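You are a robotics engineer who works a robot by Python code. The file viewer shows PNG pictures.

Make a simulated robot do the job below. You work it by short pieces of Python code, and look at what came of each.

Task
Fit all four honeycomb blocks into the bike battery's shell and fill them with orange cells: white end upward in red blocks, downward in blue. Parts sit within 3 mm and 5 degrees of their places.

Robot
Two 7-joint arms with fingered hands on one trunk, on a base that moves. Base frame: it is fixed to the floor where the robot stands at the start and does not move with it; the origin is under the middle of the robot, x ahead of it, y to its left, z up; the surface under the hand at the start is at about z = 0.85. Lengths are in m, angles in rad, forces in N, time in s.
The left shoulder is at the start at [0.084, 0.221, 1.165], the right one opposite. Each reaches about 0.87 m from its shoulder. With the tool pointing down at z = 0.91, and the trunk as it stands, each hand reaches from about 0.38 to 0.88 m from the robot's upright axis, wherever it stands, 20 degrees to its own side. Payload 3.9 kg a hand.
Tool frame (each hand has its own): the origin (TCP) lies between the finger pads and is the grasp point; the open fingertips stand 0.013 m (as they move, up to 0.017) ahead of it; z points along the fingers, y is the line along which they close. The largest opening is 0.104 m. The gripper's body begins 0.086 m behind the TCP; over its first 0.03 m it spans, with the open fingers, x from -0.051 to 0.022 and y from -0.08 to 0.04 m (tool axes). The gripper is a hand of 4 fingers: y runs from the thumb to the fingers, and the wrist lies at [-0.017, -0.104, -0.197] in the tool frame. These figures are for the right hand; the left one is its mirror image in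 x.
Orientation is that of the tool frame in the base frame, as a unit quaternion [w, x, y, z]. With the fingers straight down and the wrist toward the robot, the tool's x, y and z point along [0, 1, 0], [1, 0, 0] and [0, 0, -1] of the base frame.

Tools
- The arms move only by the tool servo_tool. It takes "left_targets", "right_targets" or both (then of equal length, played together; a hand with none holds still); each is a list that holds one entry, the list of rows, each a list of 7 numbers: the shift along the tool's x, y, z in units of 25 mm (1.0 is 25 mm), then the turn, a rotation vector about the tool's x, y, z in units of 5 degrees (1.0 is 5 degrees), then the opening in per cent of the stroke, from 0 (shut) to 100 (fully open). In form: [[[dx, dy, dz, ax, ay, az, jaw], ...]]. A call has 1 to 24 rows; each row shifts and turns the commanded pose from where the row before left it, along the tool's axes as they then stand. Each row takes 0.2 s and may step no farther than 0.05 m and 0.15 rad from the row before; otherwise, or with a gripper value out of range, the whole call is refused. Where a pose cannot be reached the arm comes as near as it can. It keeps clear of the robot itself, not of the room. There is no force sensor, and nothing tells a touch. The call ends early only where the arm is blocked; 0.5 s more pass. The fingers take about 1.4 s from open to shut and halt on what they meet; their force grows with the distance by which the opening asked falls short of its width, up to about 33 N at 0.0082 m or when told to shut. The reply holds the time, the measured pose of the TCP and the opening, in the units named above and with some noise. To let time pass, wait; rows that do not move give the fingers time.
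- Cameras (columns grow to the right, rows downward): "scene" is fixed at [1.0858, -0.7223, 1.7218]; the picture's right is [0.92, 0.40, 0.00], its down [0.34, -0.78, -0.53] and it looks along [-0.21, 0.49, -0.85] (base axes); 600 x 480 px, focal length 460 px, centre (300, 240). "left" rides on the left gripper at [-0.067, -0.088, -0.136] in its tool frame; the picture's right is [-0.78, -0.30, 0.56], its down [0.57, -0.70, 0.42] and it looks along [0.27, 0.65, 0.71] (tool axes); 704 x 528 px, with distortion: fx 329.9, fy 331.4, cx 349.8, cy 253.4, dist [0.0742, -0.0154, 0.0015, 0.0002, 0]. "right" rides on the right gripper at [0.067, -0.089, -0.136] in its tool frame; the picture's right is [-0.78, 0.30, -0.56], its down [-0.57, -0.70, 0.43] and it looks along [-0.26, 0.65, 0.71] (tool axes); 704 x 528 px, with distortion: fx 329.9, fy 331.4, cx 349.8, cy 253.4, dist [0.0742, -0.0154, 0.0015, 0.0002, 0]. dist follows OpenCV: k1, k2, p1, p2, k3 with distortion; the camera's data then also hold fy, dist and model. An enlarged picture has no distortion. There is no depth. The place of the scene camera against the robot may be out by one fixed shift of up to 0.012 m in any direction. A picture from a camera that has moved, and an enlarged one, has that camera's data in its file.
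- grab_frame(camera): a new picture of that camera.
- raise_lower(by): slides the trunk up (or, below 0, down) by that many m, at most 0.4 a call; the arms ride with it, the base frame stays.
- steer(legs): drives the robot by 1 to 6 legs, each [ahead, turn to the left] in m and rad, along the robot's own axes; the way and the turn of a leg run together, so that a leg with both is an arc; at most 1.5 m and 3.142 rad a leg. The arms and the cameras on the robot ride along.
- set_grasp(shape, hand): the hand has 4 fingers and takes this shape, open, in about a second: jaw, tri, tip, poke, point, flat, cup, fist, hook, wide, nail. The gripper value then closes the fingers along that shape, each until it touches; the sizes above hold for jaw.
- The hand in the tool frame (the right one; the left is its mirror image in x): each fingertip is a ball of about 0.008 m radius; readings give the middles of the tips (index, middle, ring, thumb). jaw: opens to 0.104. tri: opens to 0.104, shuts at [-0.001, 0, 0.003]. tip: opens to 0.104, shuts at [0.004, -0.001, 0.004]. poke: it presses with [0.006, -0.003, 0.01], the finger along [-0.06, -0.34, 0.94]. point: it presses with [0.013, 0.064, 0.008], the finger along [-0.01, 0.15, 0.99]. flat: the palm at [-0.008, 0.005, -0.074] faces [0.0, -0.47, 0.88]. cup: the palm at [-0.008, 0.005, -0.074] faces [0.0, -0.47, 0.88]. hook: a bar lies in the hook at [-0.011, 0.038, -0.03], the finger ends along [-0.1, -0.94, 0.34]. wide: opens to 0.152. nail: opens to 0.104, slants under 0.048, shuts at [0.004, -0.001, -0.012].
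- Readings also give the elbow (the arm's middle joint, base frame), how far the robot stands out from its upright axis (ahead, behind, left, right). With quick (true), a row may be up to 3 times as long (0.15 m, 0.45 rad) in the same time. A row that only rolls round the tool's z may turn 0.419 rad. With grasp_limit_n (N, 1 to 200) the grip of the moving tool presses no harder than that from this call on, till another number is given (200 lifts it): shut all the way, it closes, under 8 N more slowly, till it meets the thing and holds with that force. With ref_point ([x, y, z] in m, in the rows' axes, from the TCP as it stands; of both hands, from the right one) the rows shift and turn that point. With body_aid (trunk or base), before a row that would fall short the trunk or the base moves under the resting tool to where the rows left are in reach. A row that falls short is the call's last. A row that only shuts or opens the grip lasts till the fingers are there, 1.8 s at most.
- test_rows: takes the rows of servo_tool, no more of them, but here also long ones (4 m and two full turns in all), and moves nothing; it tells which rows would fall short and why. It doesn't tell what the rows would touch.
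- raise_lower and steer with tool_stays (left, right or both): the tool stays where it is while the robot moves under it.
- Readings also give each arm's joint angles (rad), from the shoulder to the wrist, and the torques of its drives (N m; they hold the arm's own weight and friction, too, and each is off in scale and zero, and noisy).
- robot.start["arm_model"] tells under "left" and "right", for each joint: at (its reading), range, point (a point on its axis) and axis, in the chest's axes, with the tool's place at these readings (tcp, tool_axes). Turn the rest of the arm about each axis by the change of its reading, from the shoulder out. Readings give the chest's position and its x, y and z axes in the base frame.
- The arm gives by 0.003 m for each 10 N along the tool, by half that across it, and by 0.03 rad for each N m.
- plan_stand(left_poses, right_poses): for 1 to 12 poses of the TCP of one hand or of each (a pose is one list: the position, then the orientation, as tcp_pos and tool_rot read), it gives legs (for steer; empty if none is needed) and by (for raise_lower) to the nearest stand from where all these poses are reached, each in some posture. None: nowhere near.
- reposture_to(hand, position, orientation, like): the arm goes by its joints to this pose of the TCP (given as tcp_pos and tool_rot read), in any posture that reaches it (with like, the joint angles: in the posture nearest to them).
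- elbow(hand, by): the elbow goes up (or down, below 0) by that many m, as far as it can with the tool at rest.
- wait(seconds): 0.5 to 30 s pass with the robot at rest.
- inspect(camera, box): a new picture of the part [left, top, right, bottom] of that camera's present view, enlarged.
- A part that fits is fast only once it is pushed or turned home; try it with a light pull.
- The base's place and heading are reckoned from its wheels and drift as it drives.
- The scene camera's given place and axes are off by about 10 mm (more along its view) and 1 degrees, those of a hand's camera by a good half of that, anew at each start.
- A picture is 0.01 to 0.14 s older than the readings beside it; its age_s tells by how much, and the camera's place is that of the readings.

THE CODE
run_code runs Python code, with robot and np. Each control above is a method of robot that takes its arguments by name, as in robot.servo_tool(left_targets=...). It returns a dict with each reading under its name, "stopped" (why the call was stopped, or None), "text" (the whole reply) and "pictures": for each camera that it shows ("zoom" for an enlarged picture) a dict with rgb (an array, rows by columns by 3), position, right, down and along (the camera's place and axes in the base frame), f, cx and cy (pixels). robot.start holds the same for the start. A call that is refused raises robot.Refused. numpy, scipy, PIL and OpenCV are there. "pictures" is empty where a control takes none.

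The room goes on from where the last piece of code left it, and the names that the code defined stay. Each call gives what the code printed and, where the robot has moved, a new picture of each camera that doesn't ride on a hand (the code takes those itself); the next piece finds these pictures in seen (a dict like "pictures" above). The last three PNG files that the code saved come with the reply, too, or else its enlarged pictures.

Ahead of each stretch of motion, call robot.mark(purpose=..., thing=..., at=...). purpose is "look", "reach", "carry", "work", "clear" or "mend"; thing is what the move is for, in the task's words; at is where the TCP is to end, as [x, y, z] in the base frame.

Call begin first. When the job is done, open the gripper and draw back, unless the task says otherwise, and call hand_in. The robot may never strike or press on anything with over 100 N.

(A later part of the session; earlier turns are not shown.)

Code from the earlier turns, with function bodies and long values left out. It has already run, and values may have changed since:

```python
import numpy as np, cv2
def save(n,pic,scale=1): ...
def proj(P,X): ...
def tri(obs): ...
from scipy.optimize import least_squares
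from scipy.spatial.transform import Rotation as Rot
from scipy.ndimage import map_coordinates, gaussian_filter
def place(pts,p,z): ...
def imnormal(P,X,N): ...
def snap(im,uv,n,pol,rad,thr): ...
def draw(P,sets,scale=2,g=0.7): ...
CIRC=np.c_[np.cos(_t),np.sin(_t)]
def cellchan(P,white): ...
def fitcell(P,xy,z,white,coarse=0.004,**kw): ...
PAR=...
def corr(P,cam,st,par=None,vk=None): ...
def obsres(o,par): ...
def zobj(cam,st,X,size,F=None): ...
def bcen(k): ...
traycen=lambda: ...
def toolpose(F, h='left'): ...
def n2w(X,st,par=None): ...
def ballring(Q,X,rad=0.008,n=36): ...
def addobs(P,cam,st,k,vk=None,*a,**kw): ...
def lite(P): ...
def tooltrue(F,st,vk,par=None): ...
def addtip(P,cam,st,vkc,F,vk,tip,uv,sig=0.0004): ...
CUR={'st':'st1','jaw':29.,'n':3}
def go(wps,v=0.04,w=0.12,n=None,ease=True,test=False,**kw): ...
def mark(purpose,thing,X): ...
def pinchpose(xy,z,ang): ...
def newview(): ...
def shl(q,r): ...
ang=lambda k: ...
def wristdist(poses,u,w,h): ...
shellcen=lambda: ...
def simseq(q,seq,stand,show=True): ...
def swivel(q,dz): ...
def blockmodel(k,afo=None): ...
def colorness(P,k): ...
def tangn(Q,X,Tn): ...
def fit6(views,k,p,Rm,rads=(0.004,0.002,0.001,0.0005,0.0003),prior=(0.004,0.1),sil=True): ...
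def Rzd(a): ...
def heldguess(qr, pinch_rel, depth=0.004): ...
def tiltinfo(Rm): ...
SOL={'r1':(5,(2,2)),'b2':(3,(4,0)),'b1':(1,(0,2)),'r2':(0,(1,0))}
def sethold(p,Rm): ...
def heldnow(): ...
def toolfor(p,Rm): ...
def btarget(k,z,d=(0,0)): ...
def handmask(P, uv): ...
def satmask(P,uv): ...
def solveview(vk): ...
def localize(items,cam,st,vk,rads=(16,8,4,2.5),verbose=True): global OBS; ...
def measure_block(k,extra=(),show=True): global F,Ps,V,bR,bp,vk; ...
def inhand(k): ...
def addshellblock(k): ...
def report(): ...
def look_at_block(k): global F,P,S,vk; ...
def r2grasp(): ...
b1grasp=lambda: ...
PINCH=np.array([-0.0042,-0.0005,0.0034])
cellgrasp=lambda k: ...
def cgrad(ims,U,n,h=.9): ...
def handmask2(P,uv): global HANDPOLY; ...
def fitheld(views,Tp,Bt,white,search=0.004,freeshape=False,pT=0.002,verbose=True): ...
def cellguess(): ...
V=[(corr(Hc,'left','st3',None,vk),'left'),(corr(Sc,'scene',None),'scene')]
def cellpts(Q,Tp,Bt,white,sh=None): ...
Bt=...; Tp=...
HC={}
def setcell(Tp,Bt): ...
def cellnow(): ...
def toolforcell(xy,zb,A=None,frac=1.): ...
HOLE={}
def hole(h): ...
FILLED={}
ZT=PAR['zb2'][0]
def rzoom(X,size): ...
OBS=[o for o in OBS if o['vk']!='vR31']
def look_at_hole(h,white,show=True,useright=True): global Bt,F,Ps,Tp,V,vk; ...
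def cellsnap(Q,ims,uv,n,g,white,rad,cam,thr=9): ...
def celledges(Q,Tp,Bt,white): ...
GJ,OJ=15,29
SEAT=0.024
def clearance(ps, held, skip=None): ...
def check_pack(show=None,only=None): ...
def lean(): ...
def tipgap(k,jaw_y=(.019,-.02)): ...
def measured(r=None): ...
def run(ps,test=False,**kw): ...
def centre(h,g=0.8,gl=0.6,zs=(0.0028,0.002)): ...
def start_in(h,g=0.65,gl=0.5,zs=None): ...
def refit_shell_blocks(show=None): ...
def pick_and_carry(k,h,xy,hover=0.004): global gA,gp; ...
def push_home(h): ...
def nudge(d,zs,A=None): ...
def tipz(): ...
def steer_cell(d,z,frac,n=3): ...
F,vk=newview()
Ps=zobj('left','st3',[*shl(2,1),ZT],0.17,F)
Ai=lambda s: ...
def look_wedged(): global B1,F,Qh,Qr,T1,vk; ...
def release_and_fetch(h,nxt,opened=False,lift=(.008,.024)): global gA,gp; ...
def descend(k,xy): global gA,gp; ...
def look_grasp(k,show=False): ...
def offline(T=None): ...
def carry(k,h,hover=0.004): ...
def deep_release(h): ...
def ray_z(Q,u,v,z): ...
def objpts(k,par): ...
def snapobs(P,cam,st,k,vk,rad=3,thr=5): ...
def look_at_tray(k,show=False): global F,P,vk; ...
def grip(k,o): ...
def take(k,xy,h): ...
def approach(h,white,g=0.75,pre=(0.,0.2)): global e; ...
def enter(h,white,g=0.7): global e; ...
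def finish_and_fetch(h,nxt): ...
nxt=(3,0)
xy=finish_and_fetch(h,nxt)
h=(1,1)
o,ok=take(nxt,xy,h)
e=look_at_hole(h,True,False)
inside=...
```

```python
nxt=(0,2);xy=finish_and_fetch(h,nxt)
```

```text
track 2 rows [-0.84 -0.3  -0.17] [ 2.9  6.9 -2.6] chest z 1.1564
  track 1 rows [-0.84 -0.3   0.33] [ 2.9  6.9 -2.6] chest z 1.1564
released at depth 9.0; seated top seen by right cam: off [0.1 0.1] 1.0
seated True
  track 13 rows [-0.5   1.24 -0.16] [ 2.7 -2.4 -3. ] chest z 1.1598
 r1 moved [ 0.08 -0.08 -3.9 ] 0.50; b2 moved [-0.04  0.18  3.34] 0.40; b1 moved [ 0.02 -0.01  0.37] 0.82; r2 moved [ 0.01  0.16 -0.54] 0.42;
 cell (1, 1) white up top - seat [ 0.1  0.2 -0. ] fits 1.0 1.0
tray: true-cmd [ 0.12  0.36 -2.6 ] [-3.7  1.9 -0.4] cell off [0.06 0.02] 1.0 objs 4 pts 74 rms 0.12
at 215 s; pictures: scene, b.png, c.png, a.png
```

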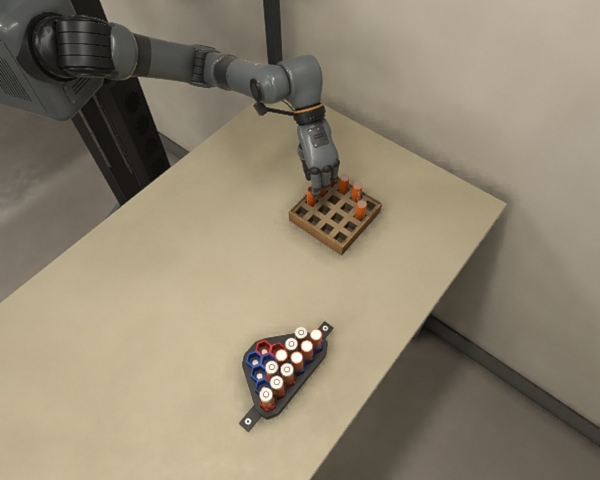

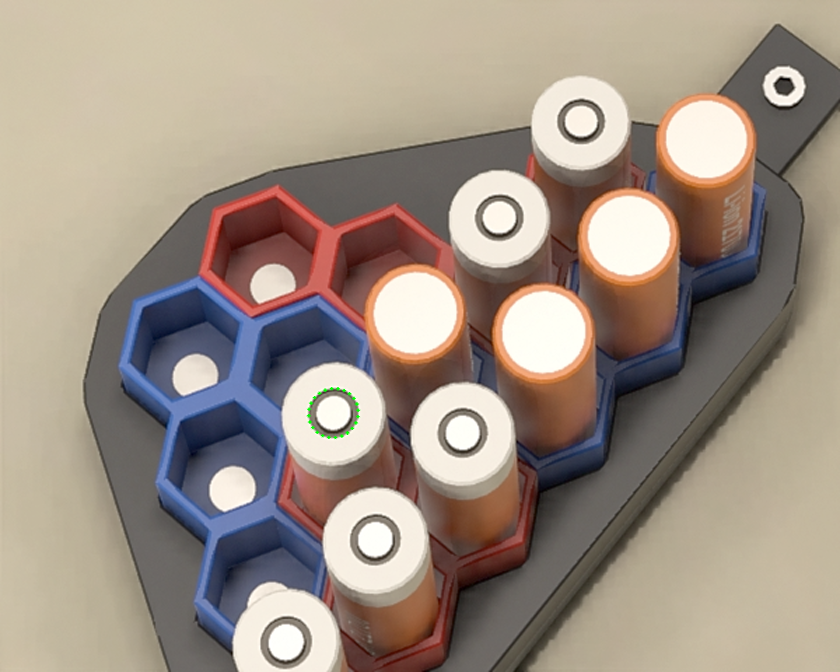

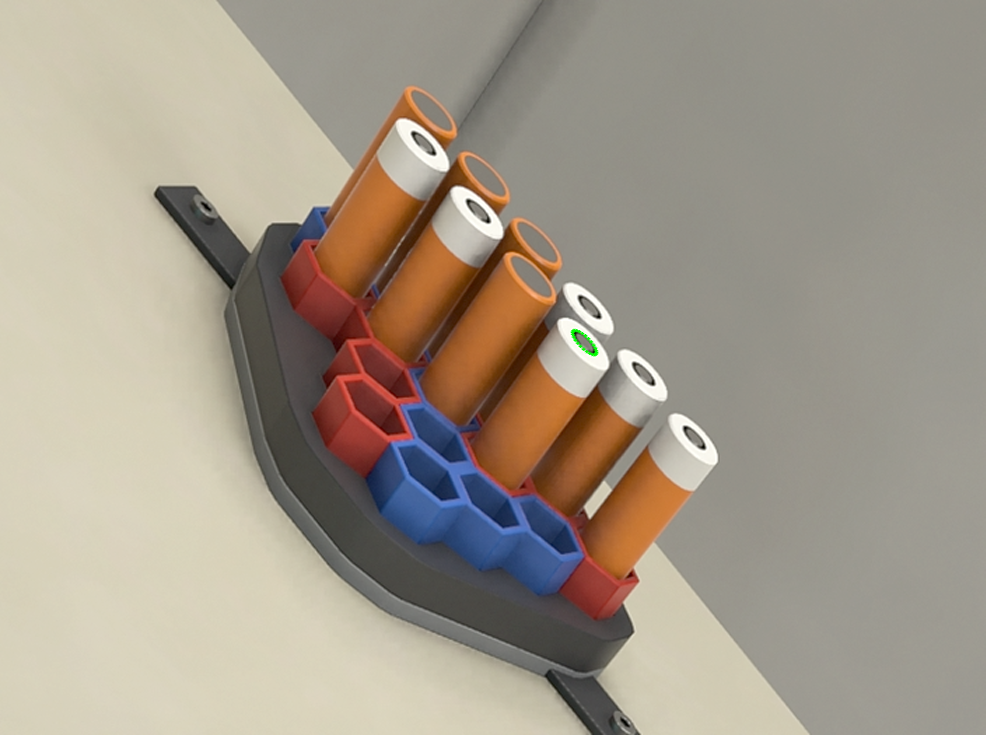

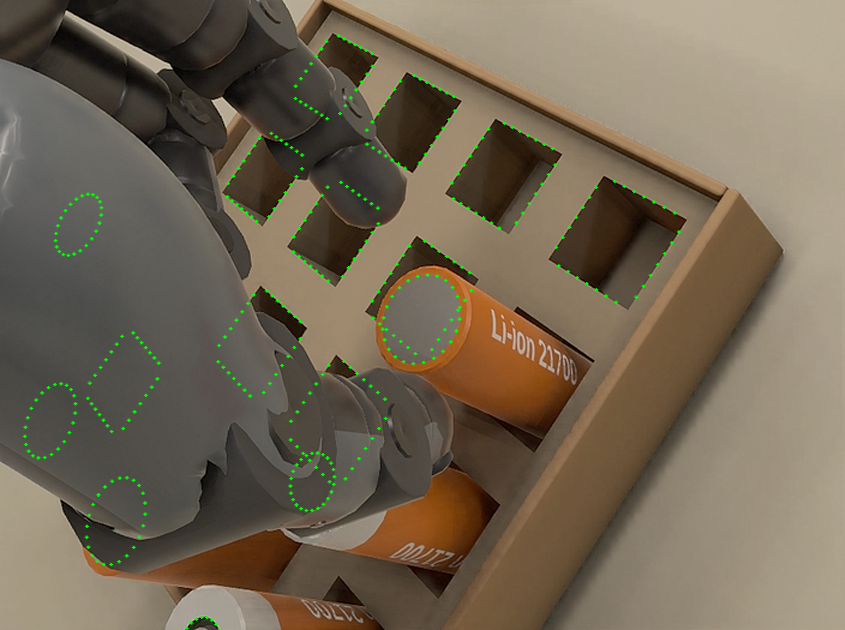

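```python
XO=0.0010
def take(k,xy,h):
    descend(k,xy)
    for it in range(2):
        o,fr=look_grasp(k);ol=o[0]*.97+o[1]*.24
        if fr>.7 and -.0019<ol<.0002 and -.0068<o[2]<-.0038 and abs(o[1])<.0025: break
        print('not centred',round(ol*1e3,2))
        if it or fr<.7 or np.linalg.norm(o-[0,0,-.005])>.004: return o,False
        run([(CUR['p']+CUR['A']@(o-[-.0009,0,-.005])*.9,CUR['A'],OJ)])
    grip(k,o);carry(k,h);return o,True
BIAS=dict(B=np.array([-.0012,.0008,.0008]),T=np.array([-.0002,.0002,.0008]))
h=(0,1);o,ok=take(nxt,xy,h)
if ok: e=look_at_hole(h,False,True);print('off line',offline(),np.round((HC['T']-PINCH)*1e3,2))
```

```text
track 3 rows [-1.02  0.34 -0.86] [-0.8  4.  -2.6] chest z 1.1598
tray: true-cmd [ 0.68 -0.02  0.06] [-3.1  3.6 -1.1] cell off [0.04 0.03] 1.0 objs 5 pts 76 rms 0.13
  cell top - pinch (tool axes) mm [-1.45 -0.53 -4.81] fit 1.0 tips [-0.01, 0.0222, 0.0039] [0.0009, -0.0244, 0.0021]
  track 1 rows [-1.22 -0.05 -0.86] [-2.6  3.2 -0.7] chest z 1.1598
grip width 0.017
rows 16 clearance mm 4.5
  track 16 rows [-1.67  0.08  0.1 ] [ 1.6  2.5 -2.5] chest z 1.1594
hole (0, 1) edges 258 rms 0.55 true-cmd [-0.66  0.94  1.82] [ 3.3 -3.7  4.4]
 cellfit n [[19, 32, 25, 15, 7]] med 0.09 sd [0.14 0.04 0.16 0.07 0.04] 
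 hand: foot err [-1.5   2.1   3.65] lean [-0.11 -0.58] in-hand shift [-1.18  0.67 -1.34] [-2.31  1.75 -1.34]
 cellfit n [[19, 32, 24, 15, 7], [20, 41, 25, 15, 11], [0, 7, 10, 2, 0]] med 0.33 sd [0.07 0.03 0.06 0.05 0.04] 
 all : foot err [-1.33  2.05  3.25] lean [ 0.05 -0.6 ] right edges 244
off line -1.77 [-1.64 -0.74 -3.39]
at 221 s; pictures: scene, a.png, b.png, c.png
```

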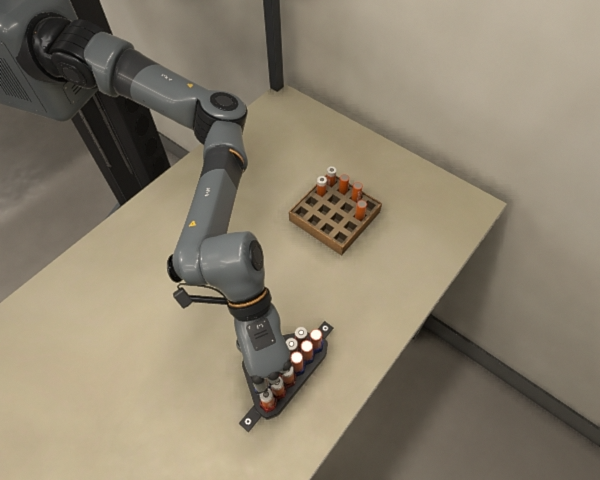

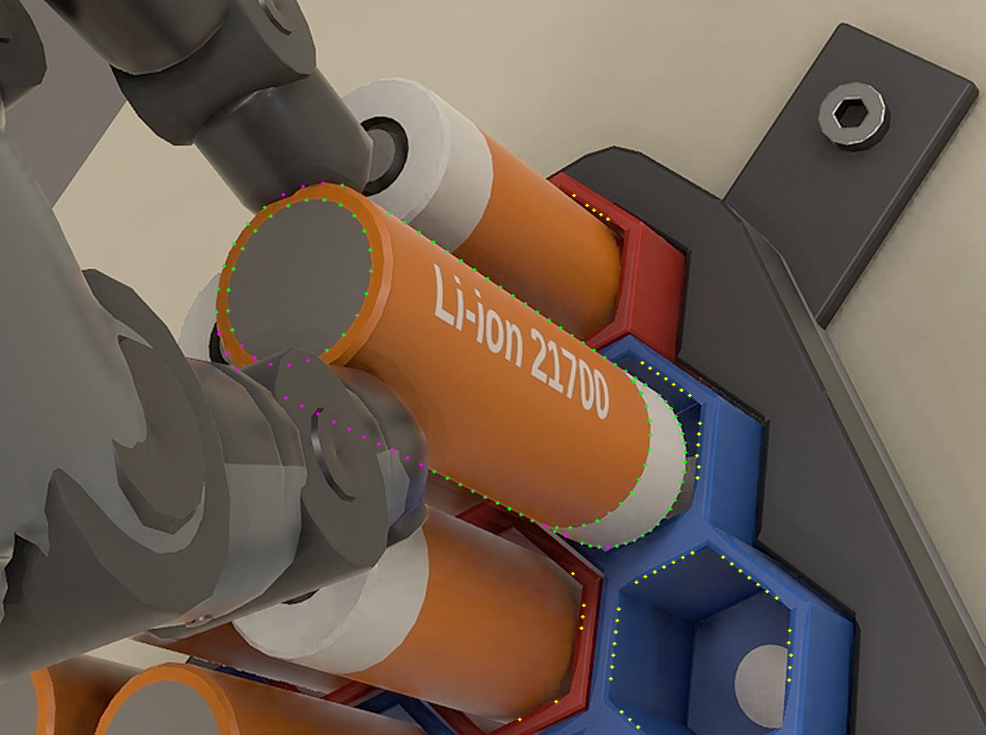

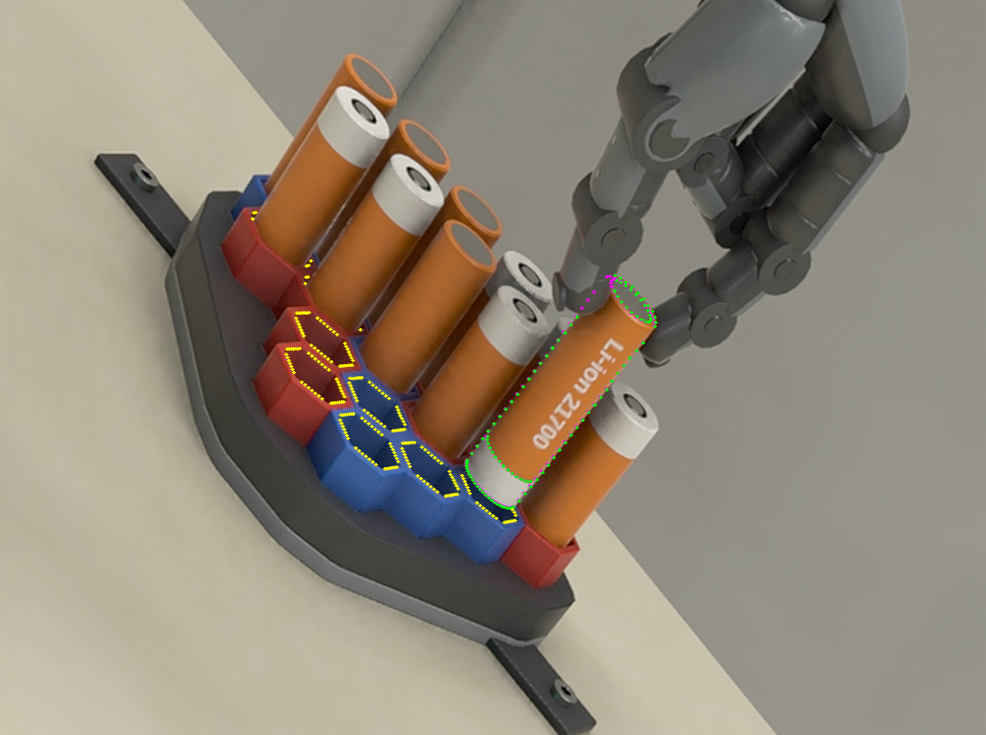

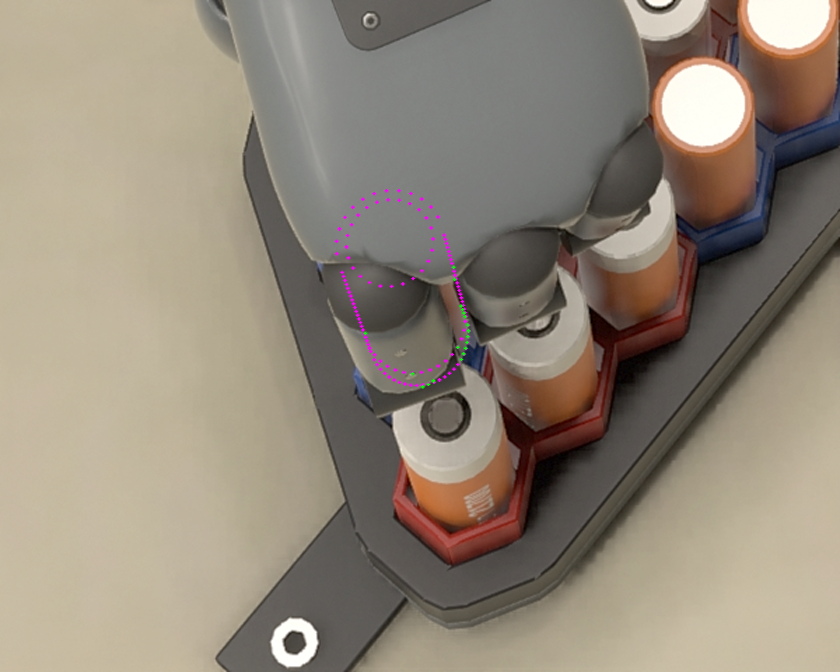

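```python
XO=0.0006
approach(h,False,g=0.7,pre=(0.,0.1));inside=False
if np.linalg.norm(e[:2])<.0012: inside=enter(h,False)
print('inside',inside)
```

```text
track 2 rows [-2.32  0.43 -1.16] [-0.3  1.7 -2.5] chest z 1.1594
hole (0, 1) edges 269 rms 0.48 true-cmd [ 0.27 -0.65 -1.39] [-1.   1.2 -0.8]
 hand: foot err [0.97 0.61 0.59] lean [-0.6  -0.63] in-hand shift [0.31 0.52 0.97] [1.18 0.62 0.97]
 all : foot err [1.13 0.58 0.21] lean [-0.45 -0.66] right edges 228
off line -0.98
inside False
at 222 s; pictures: scene, 883_zoom.png, 884_zoom.png, 886_zoom.png
```

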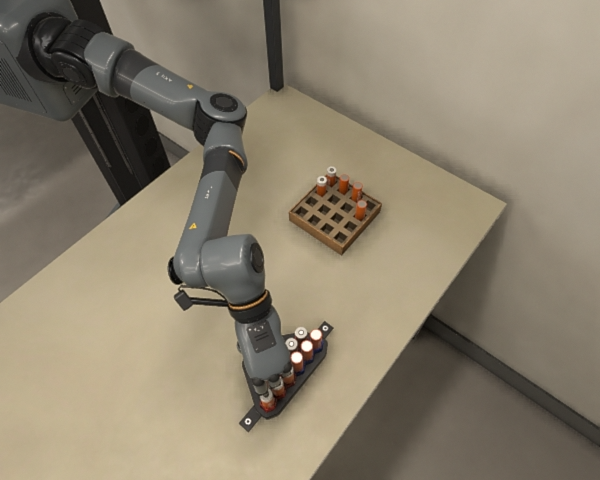

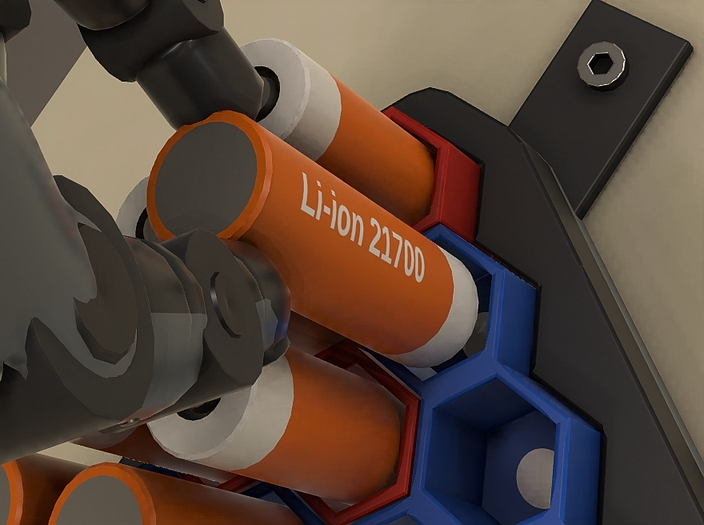

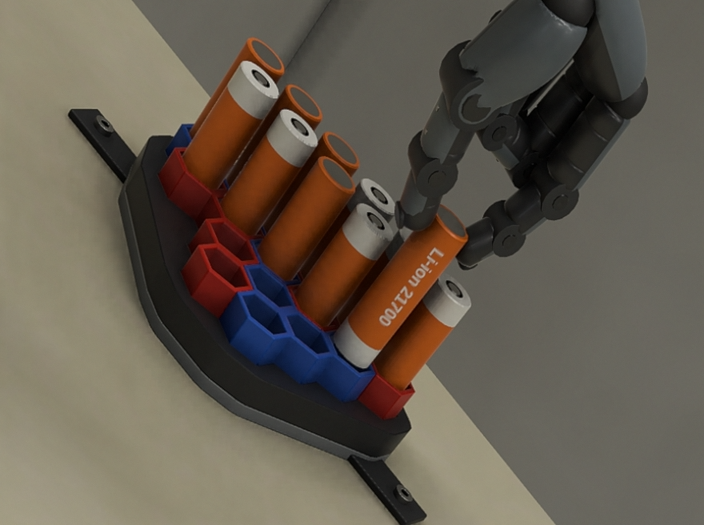

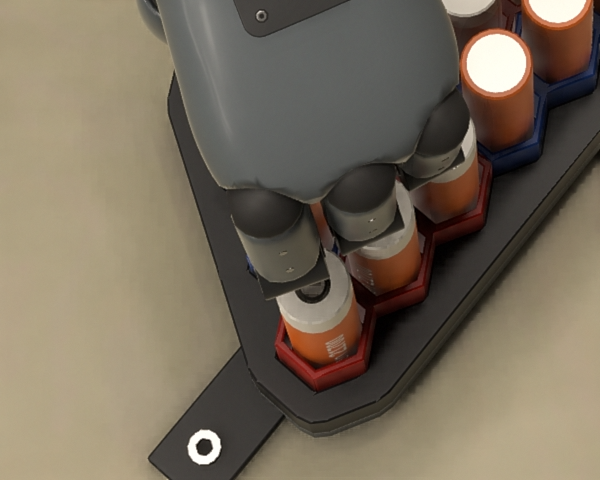

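```python
inside=enter(h,False,0.65);print('inside',inside)
```

```text
track 3 rows [-0.92 -0.8  -1.35] [-1.3 -0.9 -0.7] chest z 1.1594
hole (0, 1) edges 245 rms 0.53 true-cmd [ 0.31 -0.18  0.38] [-2.1 -1.8  0.7]
 hand: foot err [-0.54  0.36 -2.16] lean [-0.2  -1.19] in-hand shift [-0.94 -0.31  0.05] [-1.37  0.48  0.06]
 all : foot err [-0.42  0.31 -2.43] lean [-0.11 -1.2 ] right edges 221
off line -1.77
inside True
at 223 s; pictures: scene, 891_zoom.png, 892_zoom.png, 894_zoom.png
```

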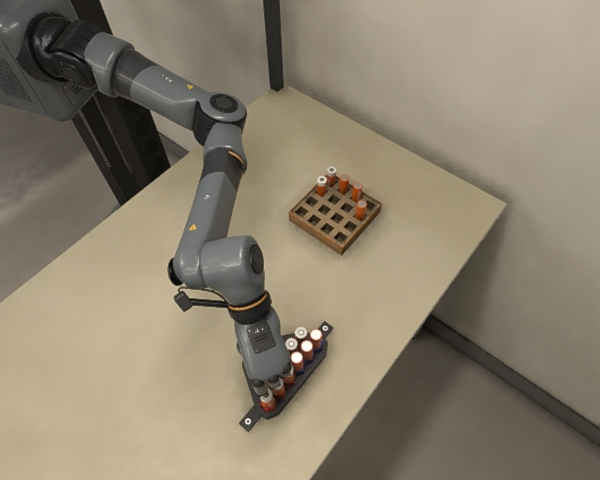

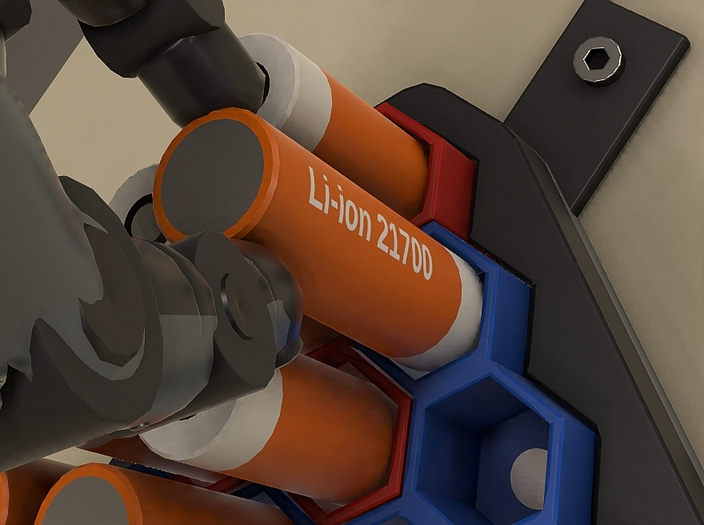

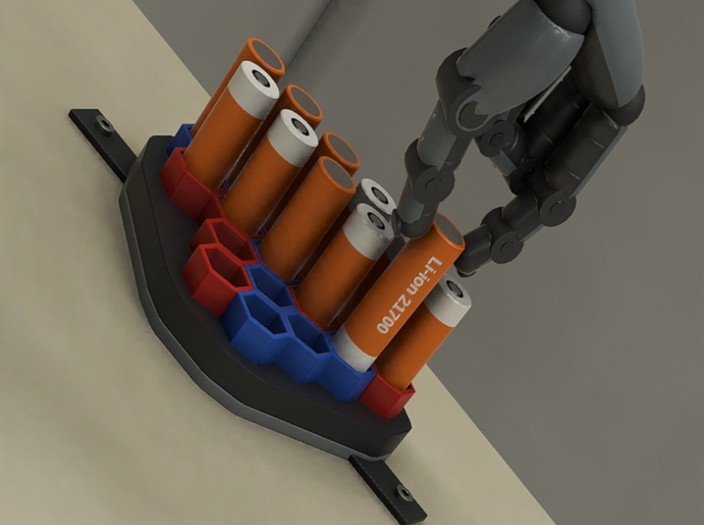

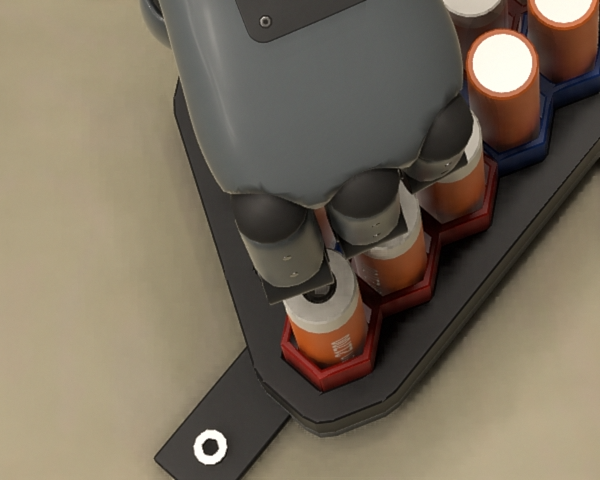

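```python
nxt=(0,1);xy=finish_and_fetch(h,nxt)
print(np.round(PAR['vRref']*1e3,2),PAR['zc'],PAR['rc']); check_pack(None)
```

```text
track 2 rows [-0.74 -0.88 -1.37] [ 1.6  2.5 -2.5] chest z 1.1594
  track 1 rows [-0.64 -0.98 -1.47] [ 0.5 -0.1 -3.3] chest z 1.1594
released at depth 10.8; seated top seen by right cam: off [-0.6  0.3] 1.0
seated True
  track 14 rows [0.43 1.11 0.72] [ 2.2 -5.2  2.5] chest z 1.1598
 r1 moved [ 0.09 -0.1  -4.86] 0.51; b2 moved [-0.02  0.18  3.01] 0.42; b1 moved [-0.18  0.14 -2.92] 0.64; r2 moved [-0.    0.12  1.54] 0.42;
 cell (0, 1) white down top - seat [-0.   0.4  0. ] fits 1.0 1.0
tray: true-cmd [2.99 0.6  0.72] [ 3.1 -2.6  1.2] cell off [0.02 0.02] 1.0 objs 8 pts 141 rms 0.08
[-0.66  0.45 -0.28 -0.91 -2.8   0.92] [0.9249 0.9248] [0.0085 0.0051]
 cell (5, 0) white down top - seat [-0.1  0.1 -0. ] fits 1.0 1.0
 cell (4, 0) white down top - seat [0.4 0.1 0. ] fits 1.0 1.0
 cell (3, 0) white down top - seat [-0.3  0.1  0. ] fits 1.0 1.0
 cell (2, 0) white up top - seat [-0.1  0.4  0. ] fits 1.0 1.0
 cell (1, 0) white up top - seat [ 0.  -0.3  0. ] fits 1.0 1.0
 cell (0, 0) white up top - seat [-0.2  0.2  0. ] fits 1.0 1.0
 cell (4, 1) white up top - seat [ 0.2  0.2 -0.1] fits 1.0 1.0
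 cell (3, 1) white up top - seat [ 0.2 -0.1 -0.1] fits 1.0 1.0
 cell (2, 1) white down top - seat [-0.3 -0.1  0. ] fits 1.0 1.0
 cell (1, 1) white up top - seat [ 0.1  0.2 -0. ] fits 1.0 1.0
 cell (0, 1) white down top - seat [-0.   0.4  0. ] fits 1.0 1.0
at 228 s; pictures: scene, b.png, c.png, a.png
```

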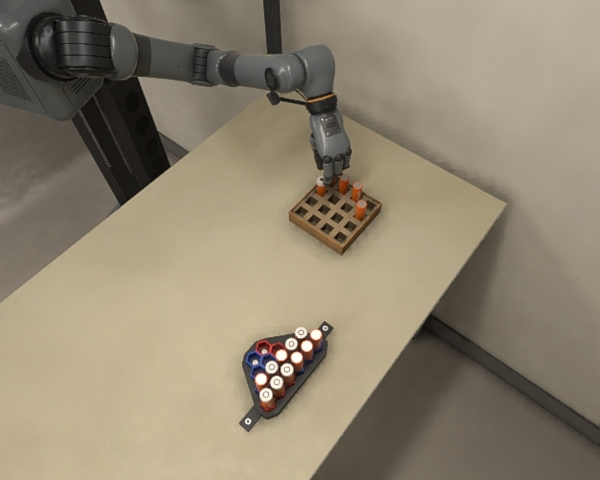

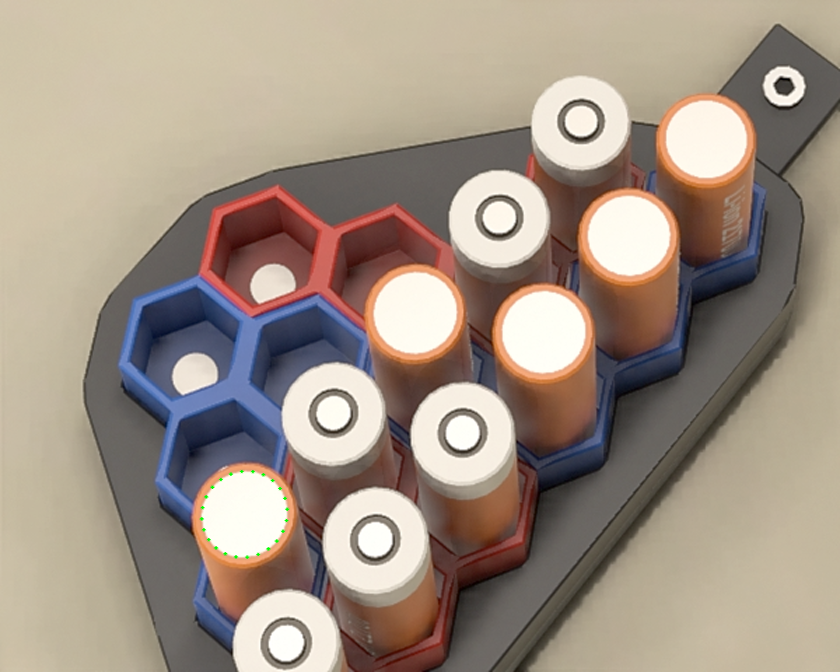

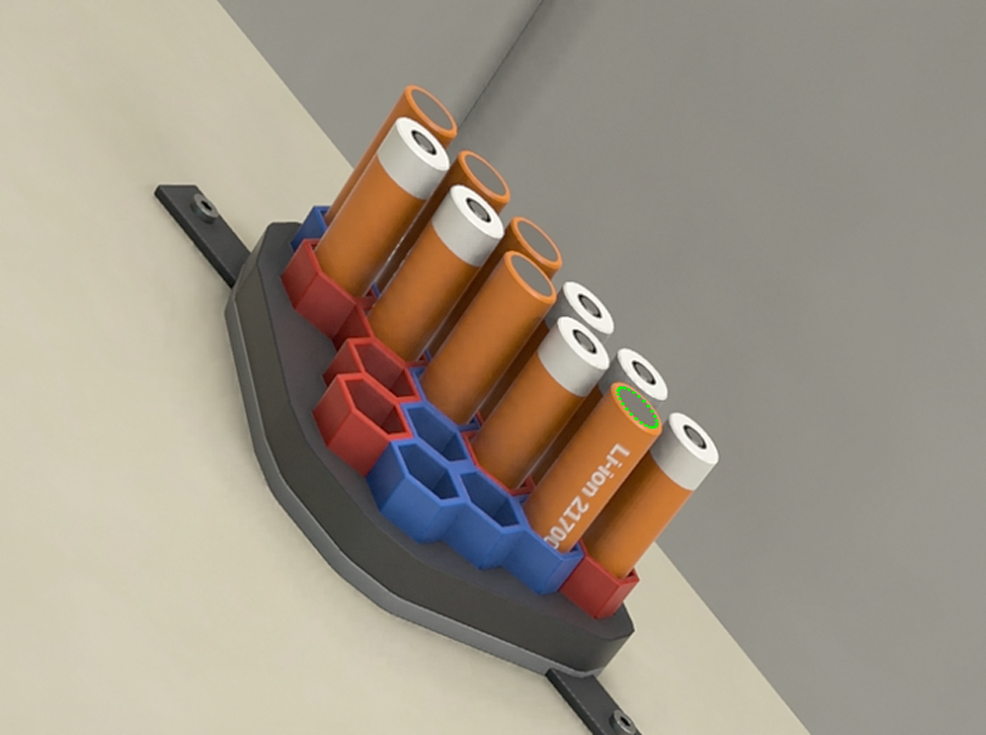

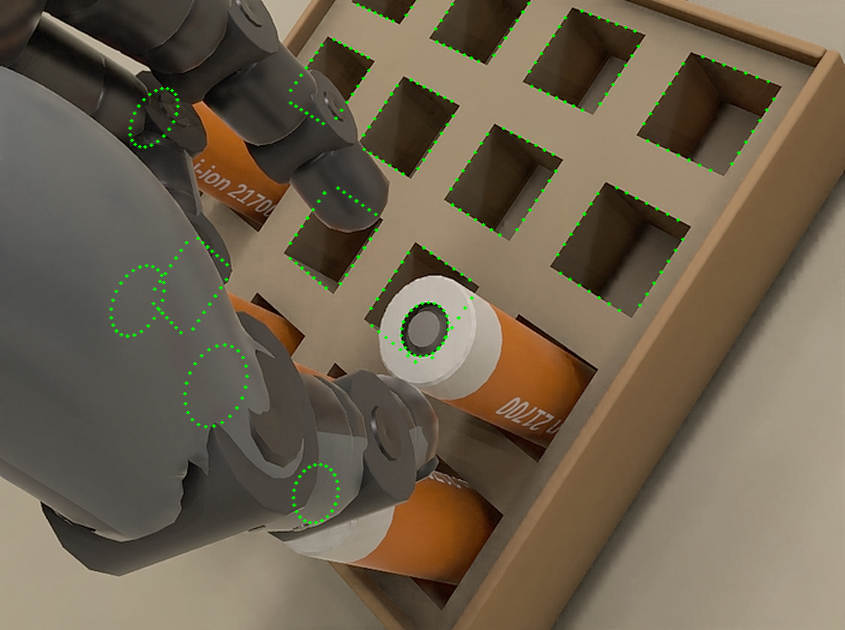

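```python
ZC=ZT+0.07-SEAT
def hidden(o,X,skip=None,R=0.0113):
    m=np.zeros(len(X),bool);o=np.array(o)
    for hh in FILLED:
        if hh==skip: continue
        c=hole(hh);zs=np.linspace(0,1,24)[:,None]*(ZC+.0005-X[:,2])[None]   # heights above the point
        Pp=X[None,:,:2]+(o[:2]-X[:,:2])[None]*(zs/(o[2]-X[:,2])[None])[...,None]
        m|=(np.linalg.norm(Pp-c,axis=-1).min(0)<R)&(X[:,2]<ZC-.002)
        m|=(np.linalg.norm(X[:,:2]-c,axis=1)<.0135)&(X[:,2]<ZC-.002)
    return m
if '_objpts1' not in globals(): _objpts1,_snapobs1=objpts,snapobs
def objpts(k,par):
    if isinstance(k,str) and k.startswith('pc'):
        w=int(HOLE[(int(k[2]),int(k[3]))][0][0]=='r');return place(CIRC*par['rc'][w],[*par[k],0],ZC)
    return _objpts1(k,par)
def snapobs(P,cam,st,k,vk,rad=3,thr=5):
    if isinstance(k,str) and k.startswith('pc'):
        w=HOLE[(int(k[2]),int(k[3]))][0][0]=='r';Q=corr(P,cam,st,None,vk);X=objpts(k,PAR);uv,n,sc=imnormal(Q,X,CIRC)
        off,ok=snap(gaussian_filter(cellchan(P,w),max(.7,rad/10)),uv,n,np.ones(len(X)),rad,12 if rad<8 else 6);E=uv+n*off[:,None]
        if cam=='left': ok&=handmask(P,E)
        if 'HELD' in CUR and CUR['HELD']:
            T,B=cellnow();o=np.array(Q['position']);d=o-X;d/=np.linalg.norm(d,axis=1)[:,None];S=B+(T-B)*np.linspace(0,1,15)[:,None]
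            v=S[:,None]-X[None];al=(v*d).sum(-1);ok&=~((np.linalg.norm(v-al[...,None]*d,axis=-1)<.0125)&(al>0)).any(0)
        return dict(P=lite(P),cam=cam,st=st,k=k,vk=vk,E=E,n=n,ok=ok)
    o=_snapobs1(P,cam,st,k,vk,rad,thr)
    if isinstance(k,str) and len(k)==3 and k.endswith('S'): o['ok']&=~hidden(corr(P,cam,st,None,vk)['position'],objpts(k,PAR))
    return o
pcs=lambda:['pc%d%d'%hh for hh in FILLED if 'pc%d%d'%hh in PAR]
def survey(show=None,verbose=True):
    """pack measured with the left hand away: cell tops (scene, at seat height), right camera, blocks, heights"""
    CUR['HELD']=False
    S2=zobj('scene',None,[*shl(1.8,1),0.915],.125);Q=corr(S2,'scene',None);Pr=rzoom([*shl(2,1),0.912],0.17);s1=[];s2=[];new={}
    for hh in FILLED:
        p,inf=fitcell(Q,hole(hh),ZC,HOLE[hh][0][0]=='r',0.003);new[hh]=(p,inf);s1.append((inf['uv'],(0,255,0)))
        if inf['frac']>.8 and 'pc%d%d'%hh in PAR: PAR['pc%d%d'%hh]=p[:2].copy()
    localize([(Pr,k+'S') for k in SOL]+[(Pr,k) for k in pcs()],'right','st3','vRref',rads=(4,3,2),verbose=False);Qr=corr(Pr,'right','st3',None,'vRref');txt=''
    for hh,(p,inf) in new.items():
        p2,inf2=fitcell(Qr,p[:2],ZC,HOLE[hh][0][0]=='r',0.003);s2.append((inf2['uv'],(0,255,0)))
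        X,rs=tri([(Q,*proj(Q,np.r_[p[:2],ZC])[0]),(Qr,*proj(Qr,np.r_[p2[:2],ZC])[0])]);d=(X-np.r_[hole(hh),ZC])*1e3
        good=min(inf['frac'],inf2['frac'])>.8 and abs(d[2])<.5
        if verbose or 'pc%d%d'%hh not in PAR or not good: print(' cell',hh,'white up' if HOLE[hh][0][0]=='r' else 'white down','top - seat',np.round(d,1),'fits',round(inf['frac'],2),round(inf2['frac'],2))
        if good: PAR['pc%d%d'%hh]=p[:2].copy()
    for k in SOL:
        kk=k+'S';p0=PAR[kk].copy()
        for rad in (3,2):
            ob=[snapobs(S2,'scene',None,kk,None,rad),snapobs(Pr,'right','st3',kk,'vRref',rad)];ob=[o for o in ob if o['ok'].sum()>=8]
            if not ob: break
            def res(x):
                PAR[kk]=x;return np.concatenate([obsres(o,PAR)/.5 for o in ob]+[(x-p0)/[.0003,.0003,.002]])
            PAR[kk]=least_squares(res,PAR[kk].copy(),loss='soft_l1',x_scale=1e-3).x
        txt+=f" {k} {np.round((PAR[kk]-p0)*1e3,2)} n={[int(o['ok'].sum()) for o in ob]};"
        for o in ob: (s1 if o['cam']=='scene' else s2).append((o['E'][o['ok']],(255,255,0)))
    print(txt)
    if show: save(show[0],draw(Q,s1,1.5));save(show[1],draw(Qr,s2,1.3))
survey('bc');survey(None,False);report()
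```

```text
cell (5, 0) white down top - seat [-0.   0.1  0.1] fits 1.0 1.0
 cell (4, 0) white down top - seat [0.5 0.1 0.1] fits 1.0 1.0
 cell (3, 0) white down top - seat [-0.3  0.   0.1] fits 1.0 1.0
 cell (2, 0) white up top - seat [-0.1  0.4  0.1] fits 1.0 1.0
 cell (1, 0) white up top - seat [ 0.1 -0.3  0.1] fits 1.0 1.0
 cell (0, 0) white up top - seat [-0.2  0.2  0.1] fits 1.0 1.0
 cell (4, 1) white up top - seat [ 0.2  0.2 -0. ] fits 1.0 1.0
 cell (3, 1) white up top - seat [ 0.2 -0.1 -0. ] fits 1.0 1.0
 cell (2, 1) white down top - seat [-0.3 -0.1  0.1] fits 1.0 1.0
 cell (1, 1) white up top - seat [0.1 0.2 0. ] fits 1.0 1.0
 cell (0, 1) white down top - seat [-0.   0.4  0. ] fits 1.0 1.0
 r1 [-0.07  0.11  0.36] n=[64, 84]; b2 [0. 0. 0.] n=[]; b1 [-0.15  0.13  0.47] n=[90, 126]; r2 [0. 0. 0.] n=[];
 r1 [-0.    0.02  0.16] n=[64, 84]; b2 [0. 0. 0.] n=[]; b1 [-0.01  0.03  0.03] n=[91, 126]; r2 [0. 0. 0.] n=[];
r1 offset mm [-0.15 -0.12] deg 0.04
b2 offset mm [0.07 0.15] deg 0.01
b1 offset mm [0.09 0.32] deg -0.12
r2 offset mm [0.37 0.09] deg -0.03
at 228 s; pictures: b.png, c.png
```

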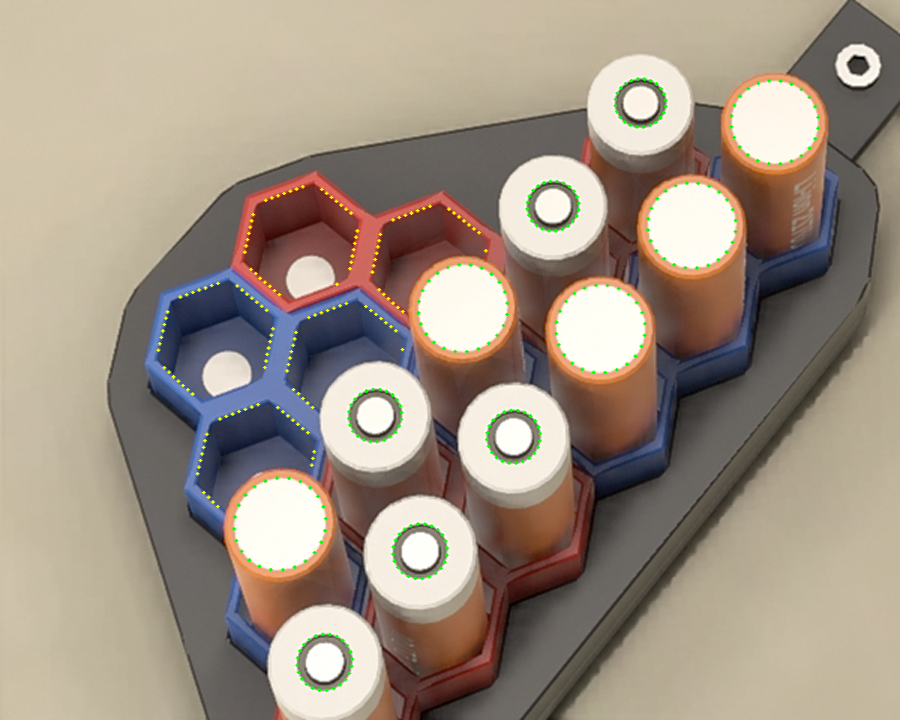

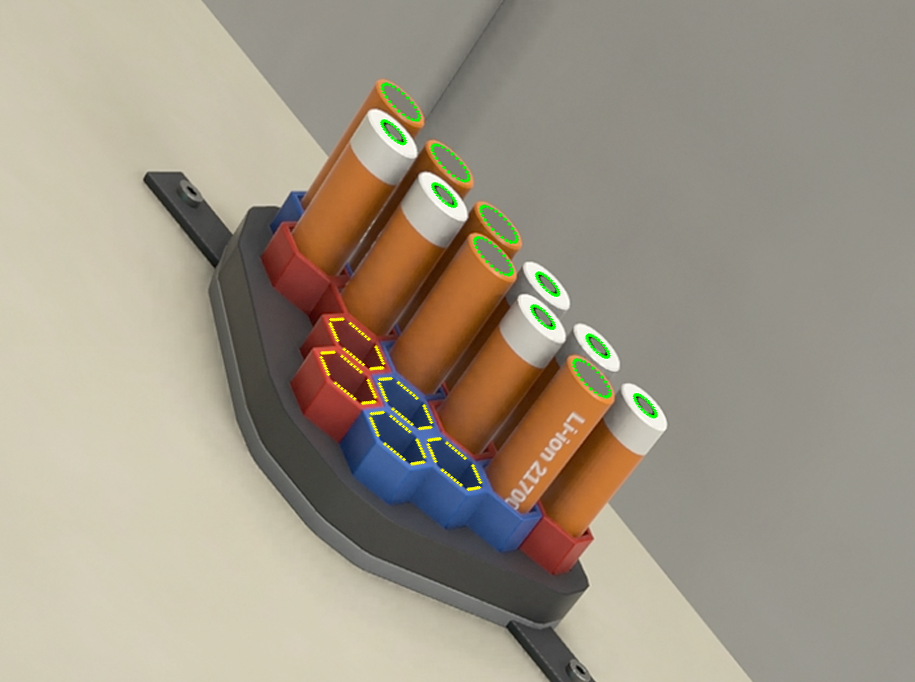

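```python
def look_at_hole(h,white,show=True,useright=True):
    global F,vk,V,Tp,Bt,Ps
    F,vk=newview();st='st3';CUR['HELD']=True
    Ps=zobj('left',st,[*(shl(2,1)+hole(h))/2,ZT+.015],0.19,F);Hc=zobj('left',st,np.mean(cellnow(),0)+[0,0,-.008],0.115,F)
    bl=[k+'S' for k in SOL]
    localize([(Ps,k) for k in bl+pcs()],'left',st,vk,rads=(12,7,4),verbose=False)
    localize([(PP,k) for PP in (Ps,Hc) for k in bl+pcs()],'left',st,vk,rads=(4,2.5),verbose=False)
    ob=[o for o in OBS if o['vk']==vk];rr=np.concatenate([obsres(o,PAR) for o in ob])
    tp,tA=tooltrue(F,st,vk);print('hole',h,'edges',len(rr),'of them on tops',sum(int(o['ok'].sum()) for o in ob if o['k'][:2]=='pc'),'rms %.2f'%rr.std(),'true-cmd',np.round((tp-CUR['p'])*1e3,2),np.round(Rot.from_matrix(tA@CUR['A'].T).as_rotvec()*1e3,1));CUR['p'],CUR['A']=tp,tA
    V=[(corr(Hc,'left',st,None,vk),'left')];T0,B0=cellnow()
    Tp,Bt,dr=fitheld(V,T0,B0,white,verbose=False);H=np.r_[hole(h),ZT]
    print(' hand: foot err',np.round((Bt-H)*1e3,2),'lean',np.round(np.degrees((Tp-Bt)[:2]/.07),2),'in-hand shift',np.round((Tp-T0)*1e3,2),np.round((Bt-B0)*1e3,2))
    Pr=rzoom([*(shl(2,1)+hole(h))/2,0.912],0.17);rk='vRref'
    localize([(Pr,k) for k in bl+pcs()],'right',st,rk,rads=(5,3,2),verbose=False)
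    V.append((corr(Pr,'right',st,None,rk),'right'));V.append((corr(zobj('scene',None,Bt,.1),'scene',None),'scene'))
    Tp,Bt,dr=fitheld(V,Tp,Bt,white,search=0,verbose=show)
    print(' all : foot err',np.round((Bt-H)*1e3,2),'lean',np.round(np.degrees((Tp-Bt)[:2]/.07),2),'right edges',sum(int(o['ok'].sum()) for o in OBS if o['vk']==rk))
    setcell(Tp,Bt)
    for nm,(Q,cam),d in zip('ab',V,dr):
        save(nm,draw(Q,[(d[0],(255,0,255)),(d[1],(0,255,0))]+([(o['E'][o['ok']],(255,255,0)) for o in OBS if o['vk'] in(vk,'vRref') and o['P']['cx']==Q['cx'] and o['cam']==cam]),1.4 if show else 1.1))
    return Bt-H
def finish_and_fetch(h,nxt):
    ok=deep_release(h);print('seated',ok)
    if not ok: return None
    release_and_fetch(h,nxt,opened=True,lift=(.006,.016))
    survey('bc',False);return look_at_tray(nxt,True)[0]
BIAS=dict(B=np.array([-.0026,.0008,-.0003]),T=np.array([-.0014,.0002,-.0003]))
h=(2,2);o,ok=take(nxt,xy,h)
if ok: e=look_at_hole(h,True,True);print('off line',offline(),np.round((HC['T']-PINCH)*1e3,2))
```

```text
track 3 rows [-0.06 -0.27 -0.18] [ 5.8  1.2 -0.8] chest z 1.1598
tray: true-cmd [-0.75 -0.56 -0.54] [ 0.9  4.2 -4.6] cell off [-0.03  0.09] 1.0 objs 7 pts 107 rms 0.09
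  cell top - pinch (tool axes) mm [ 0.33  0.12 -5.43] fit 1.0 tips [-0.0092, 0.0216, 0.0041] [0.0004, -0.0244, 0.0022]
not centred 0.34
  track 1 rows [-1.56 -0.21  1.34] [ 5.8  1.2 -0.8] chest z 1.1598
tray: true-cmd [-0.51 -1.03  0.59] [ 1.7 -1.5 -0.2] cell off [-0.01  0.02] 1.0 objs 7 pts 116 rms 0.10
  cell top - pinch (tool axes) mm [ 0.29 -0.24 -4.46] fit 1.0 tips [-0.0092, 0.0216, 0.0041] [0.0004, -0.0244, 0.0022]
not centred 0.22
at 230 s; pictures: scene, 928_zoom.png, 929_zoom.png, 930_zoom.png
```

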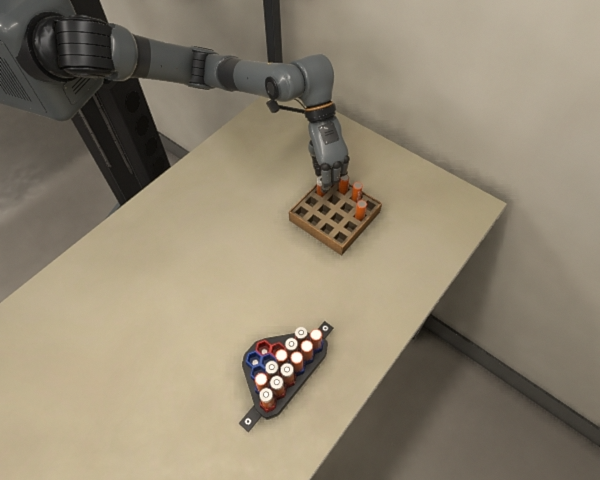

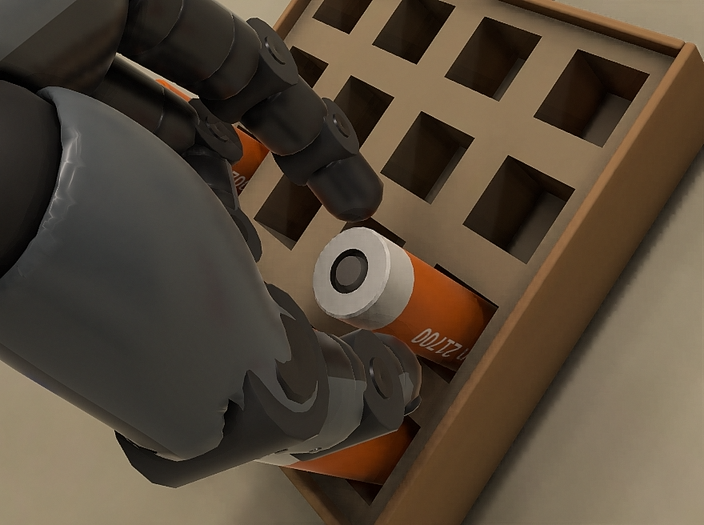

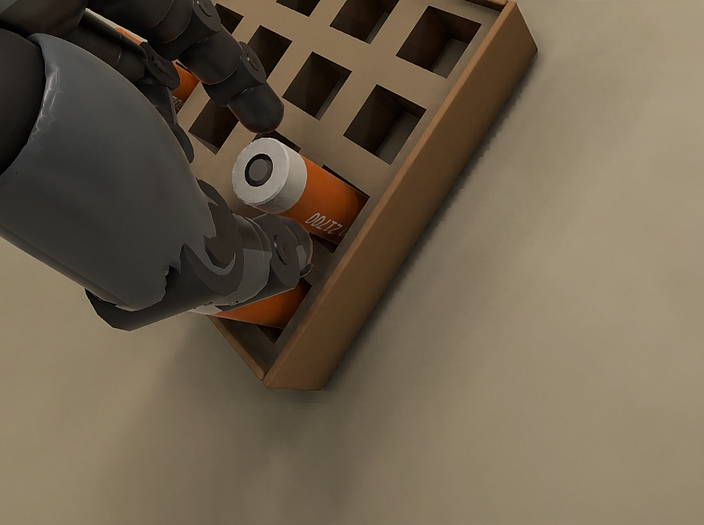

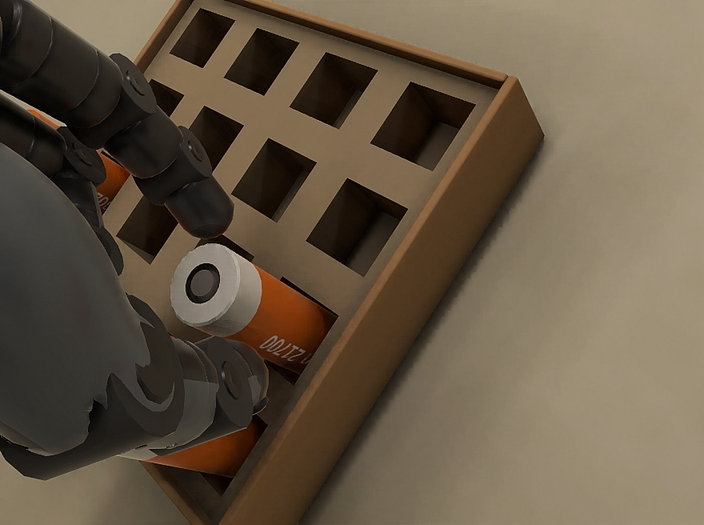

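```python
def take(k,xy,h):
    descend(k,xy);o,fr=look_grasp(k);ol=o[0]*.97+o[1]*.24
    if not(fr>.7 and -.0019<ol<.0007 and -.0068<o[2]<-.0038 and abs(o[1])<.0025):
        print('not centred',round(ol*1e3,2));return o,False
    grip(k,o);carry(k,h);return o,True
grip(nxt,o);carry(nxt,h);e=look_at_hole(h,True,True);print('off line',offline(),np.round((HC['T']-PINCH)*1e3,2))
```

```text
track 1 rows [-1.46 -0.11  1.04] [ 5.8  1.2 -0.8] chest z 1.1598
grip width 0.0157
rows 15 clearance mm 3.6
  track 15 rows [-0.71  0.27 -2.1 ] [7.2 4.4 1.8] chest z 1.1588
hole (2, 2) edges 392 of them on tops 72 rms 0.36 true-cmd [0.3  2.43 0.24] [2.1 6.1 2.8]
 hand: foot err [0.8  3.1  2.91] lean [0.93 0.39] in-hand shift [ 0.23  1.36 -1.64] [-1.69  1.33 -1.64]
 cellfit n [[19, 29, 24, 10, 7], [24, 41, 25, 13, 9], [3, 28, 9, 0, 1]] med 0.33 sd [0.06 0.03 0.05 0.06 0.04] 
 all : foot err [0.72 3.11 3.07] lean [0.88 0.42] right edges 396
off line 1.13 [ 1.31 -0.59 -3.28]
at 234 s; pictures: scene, a.png, b.png
```

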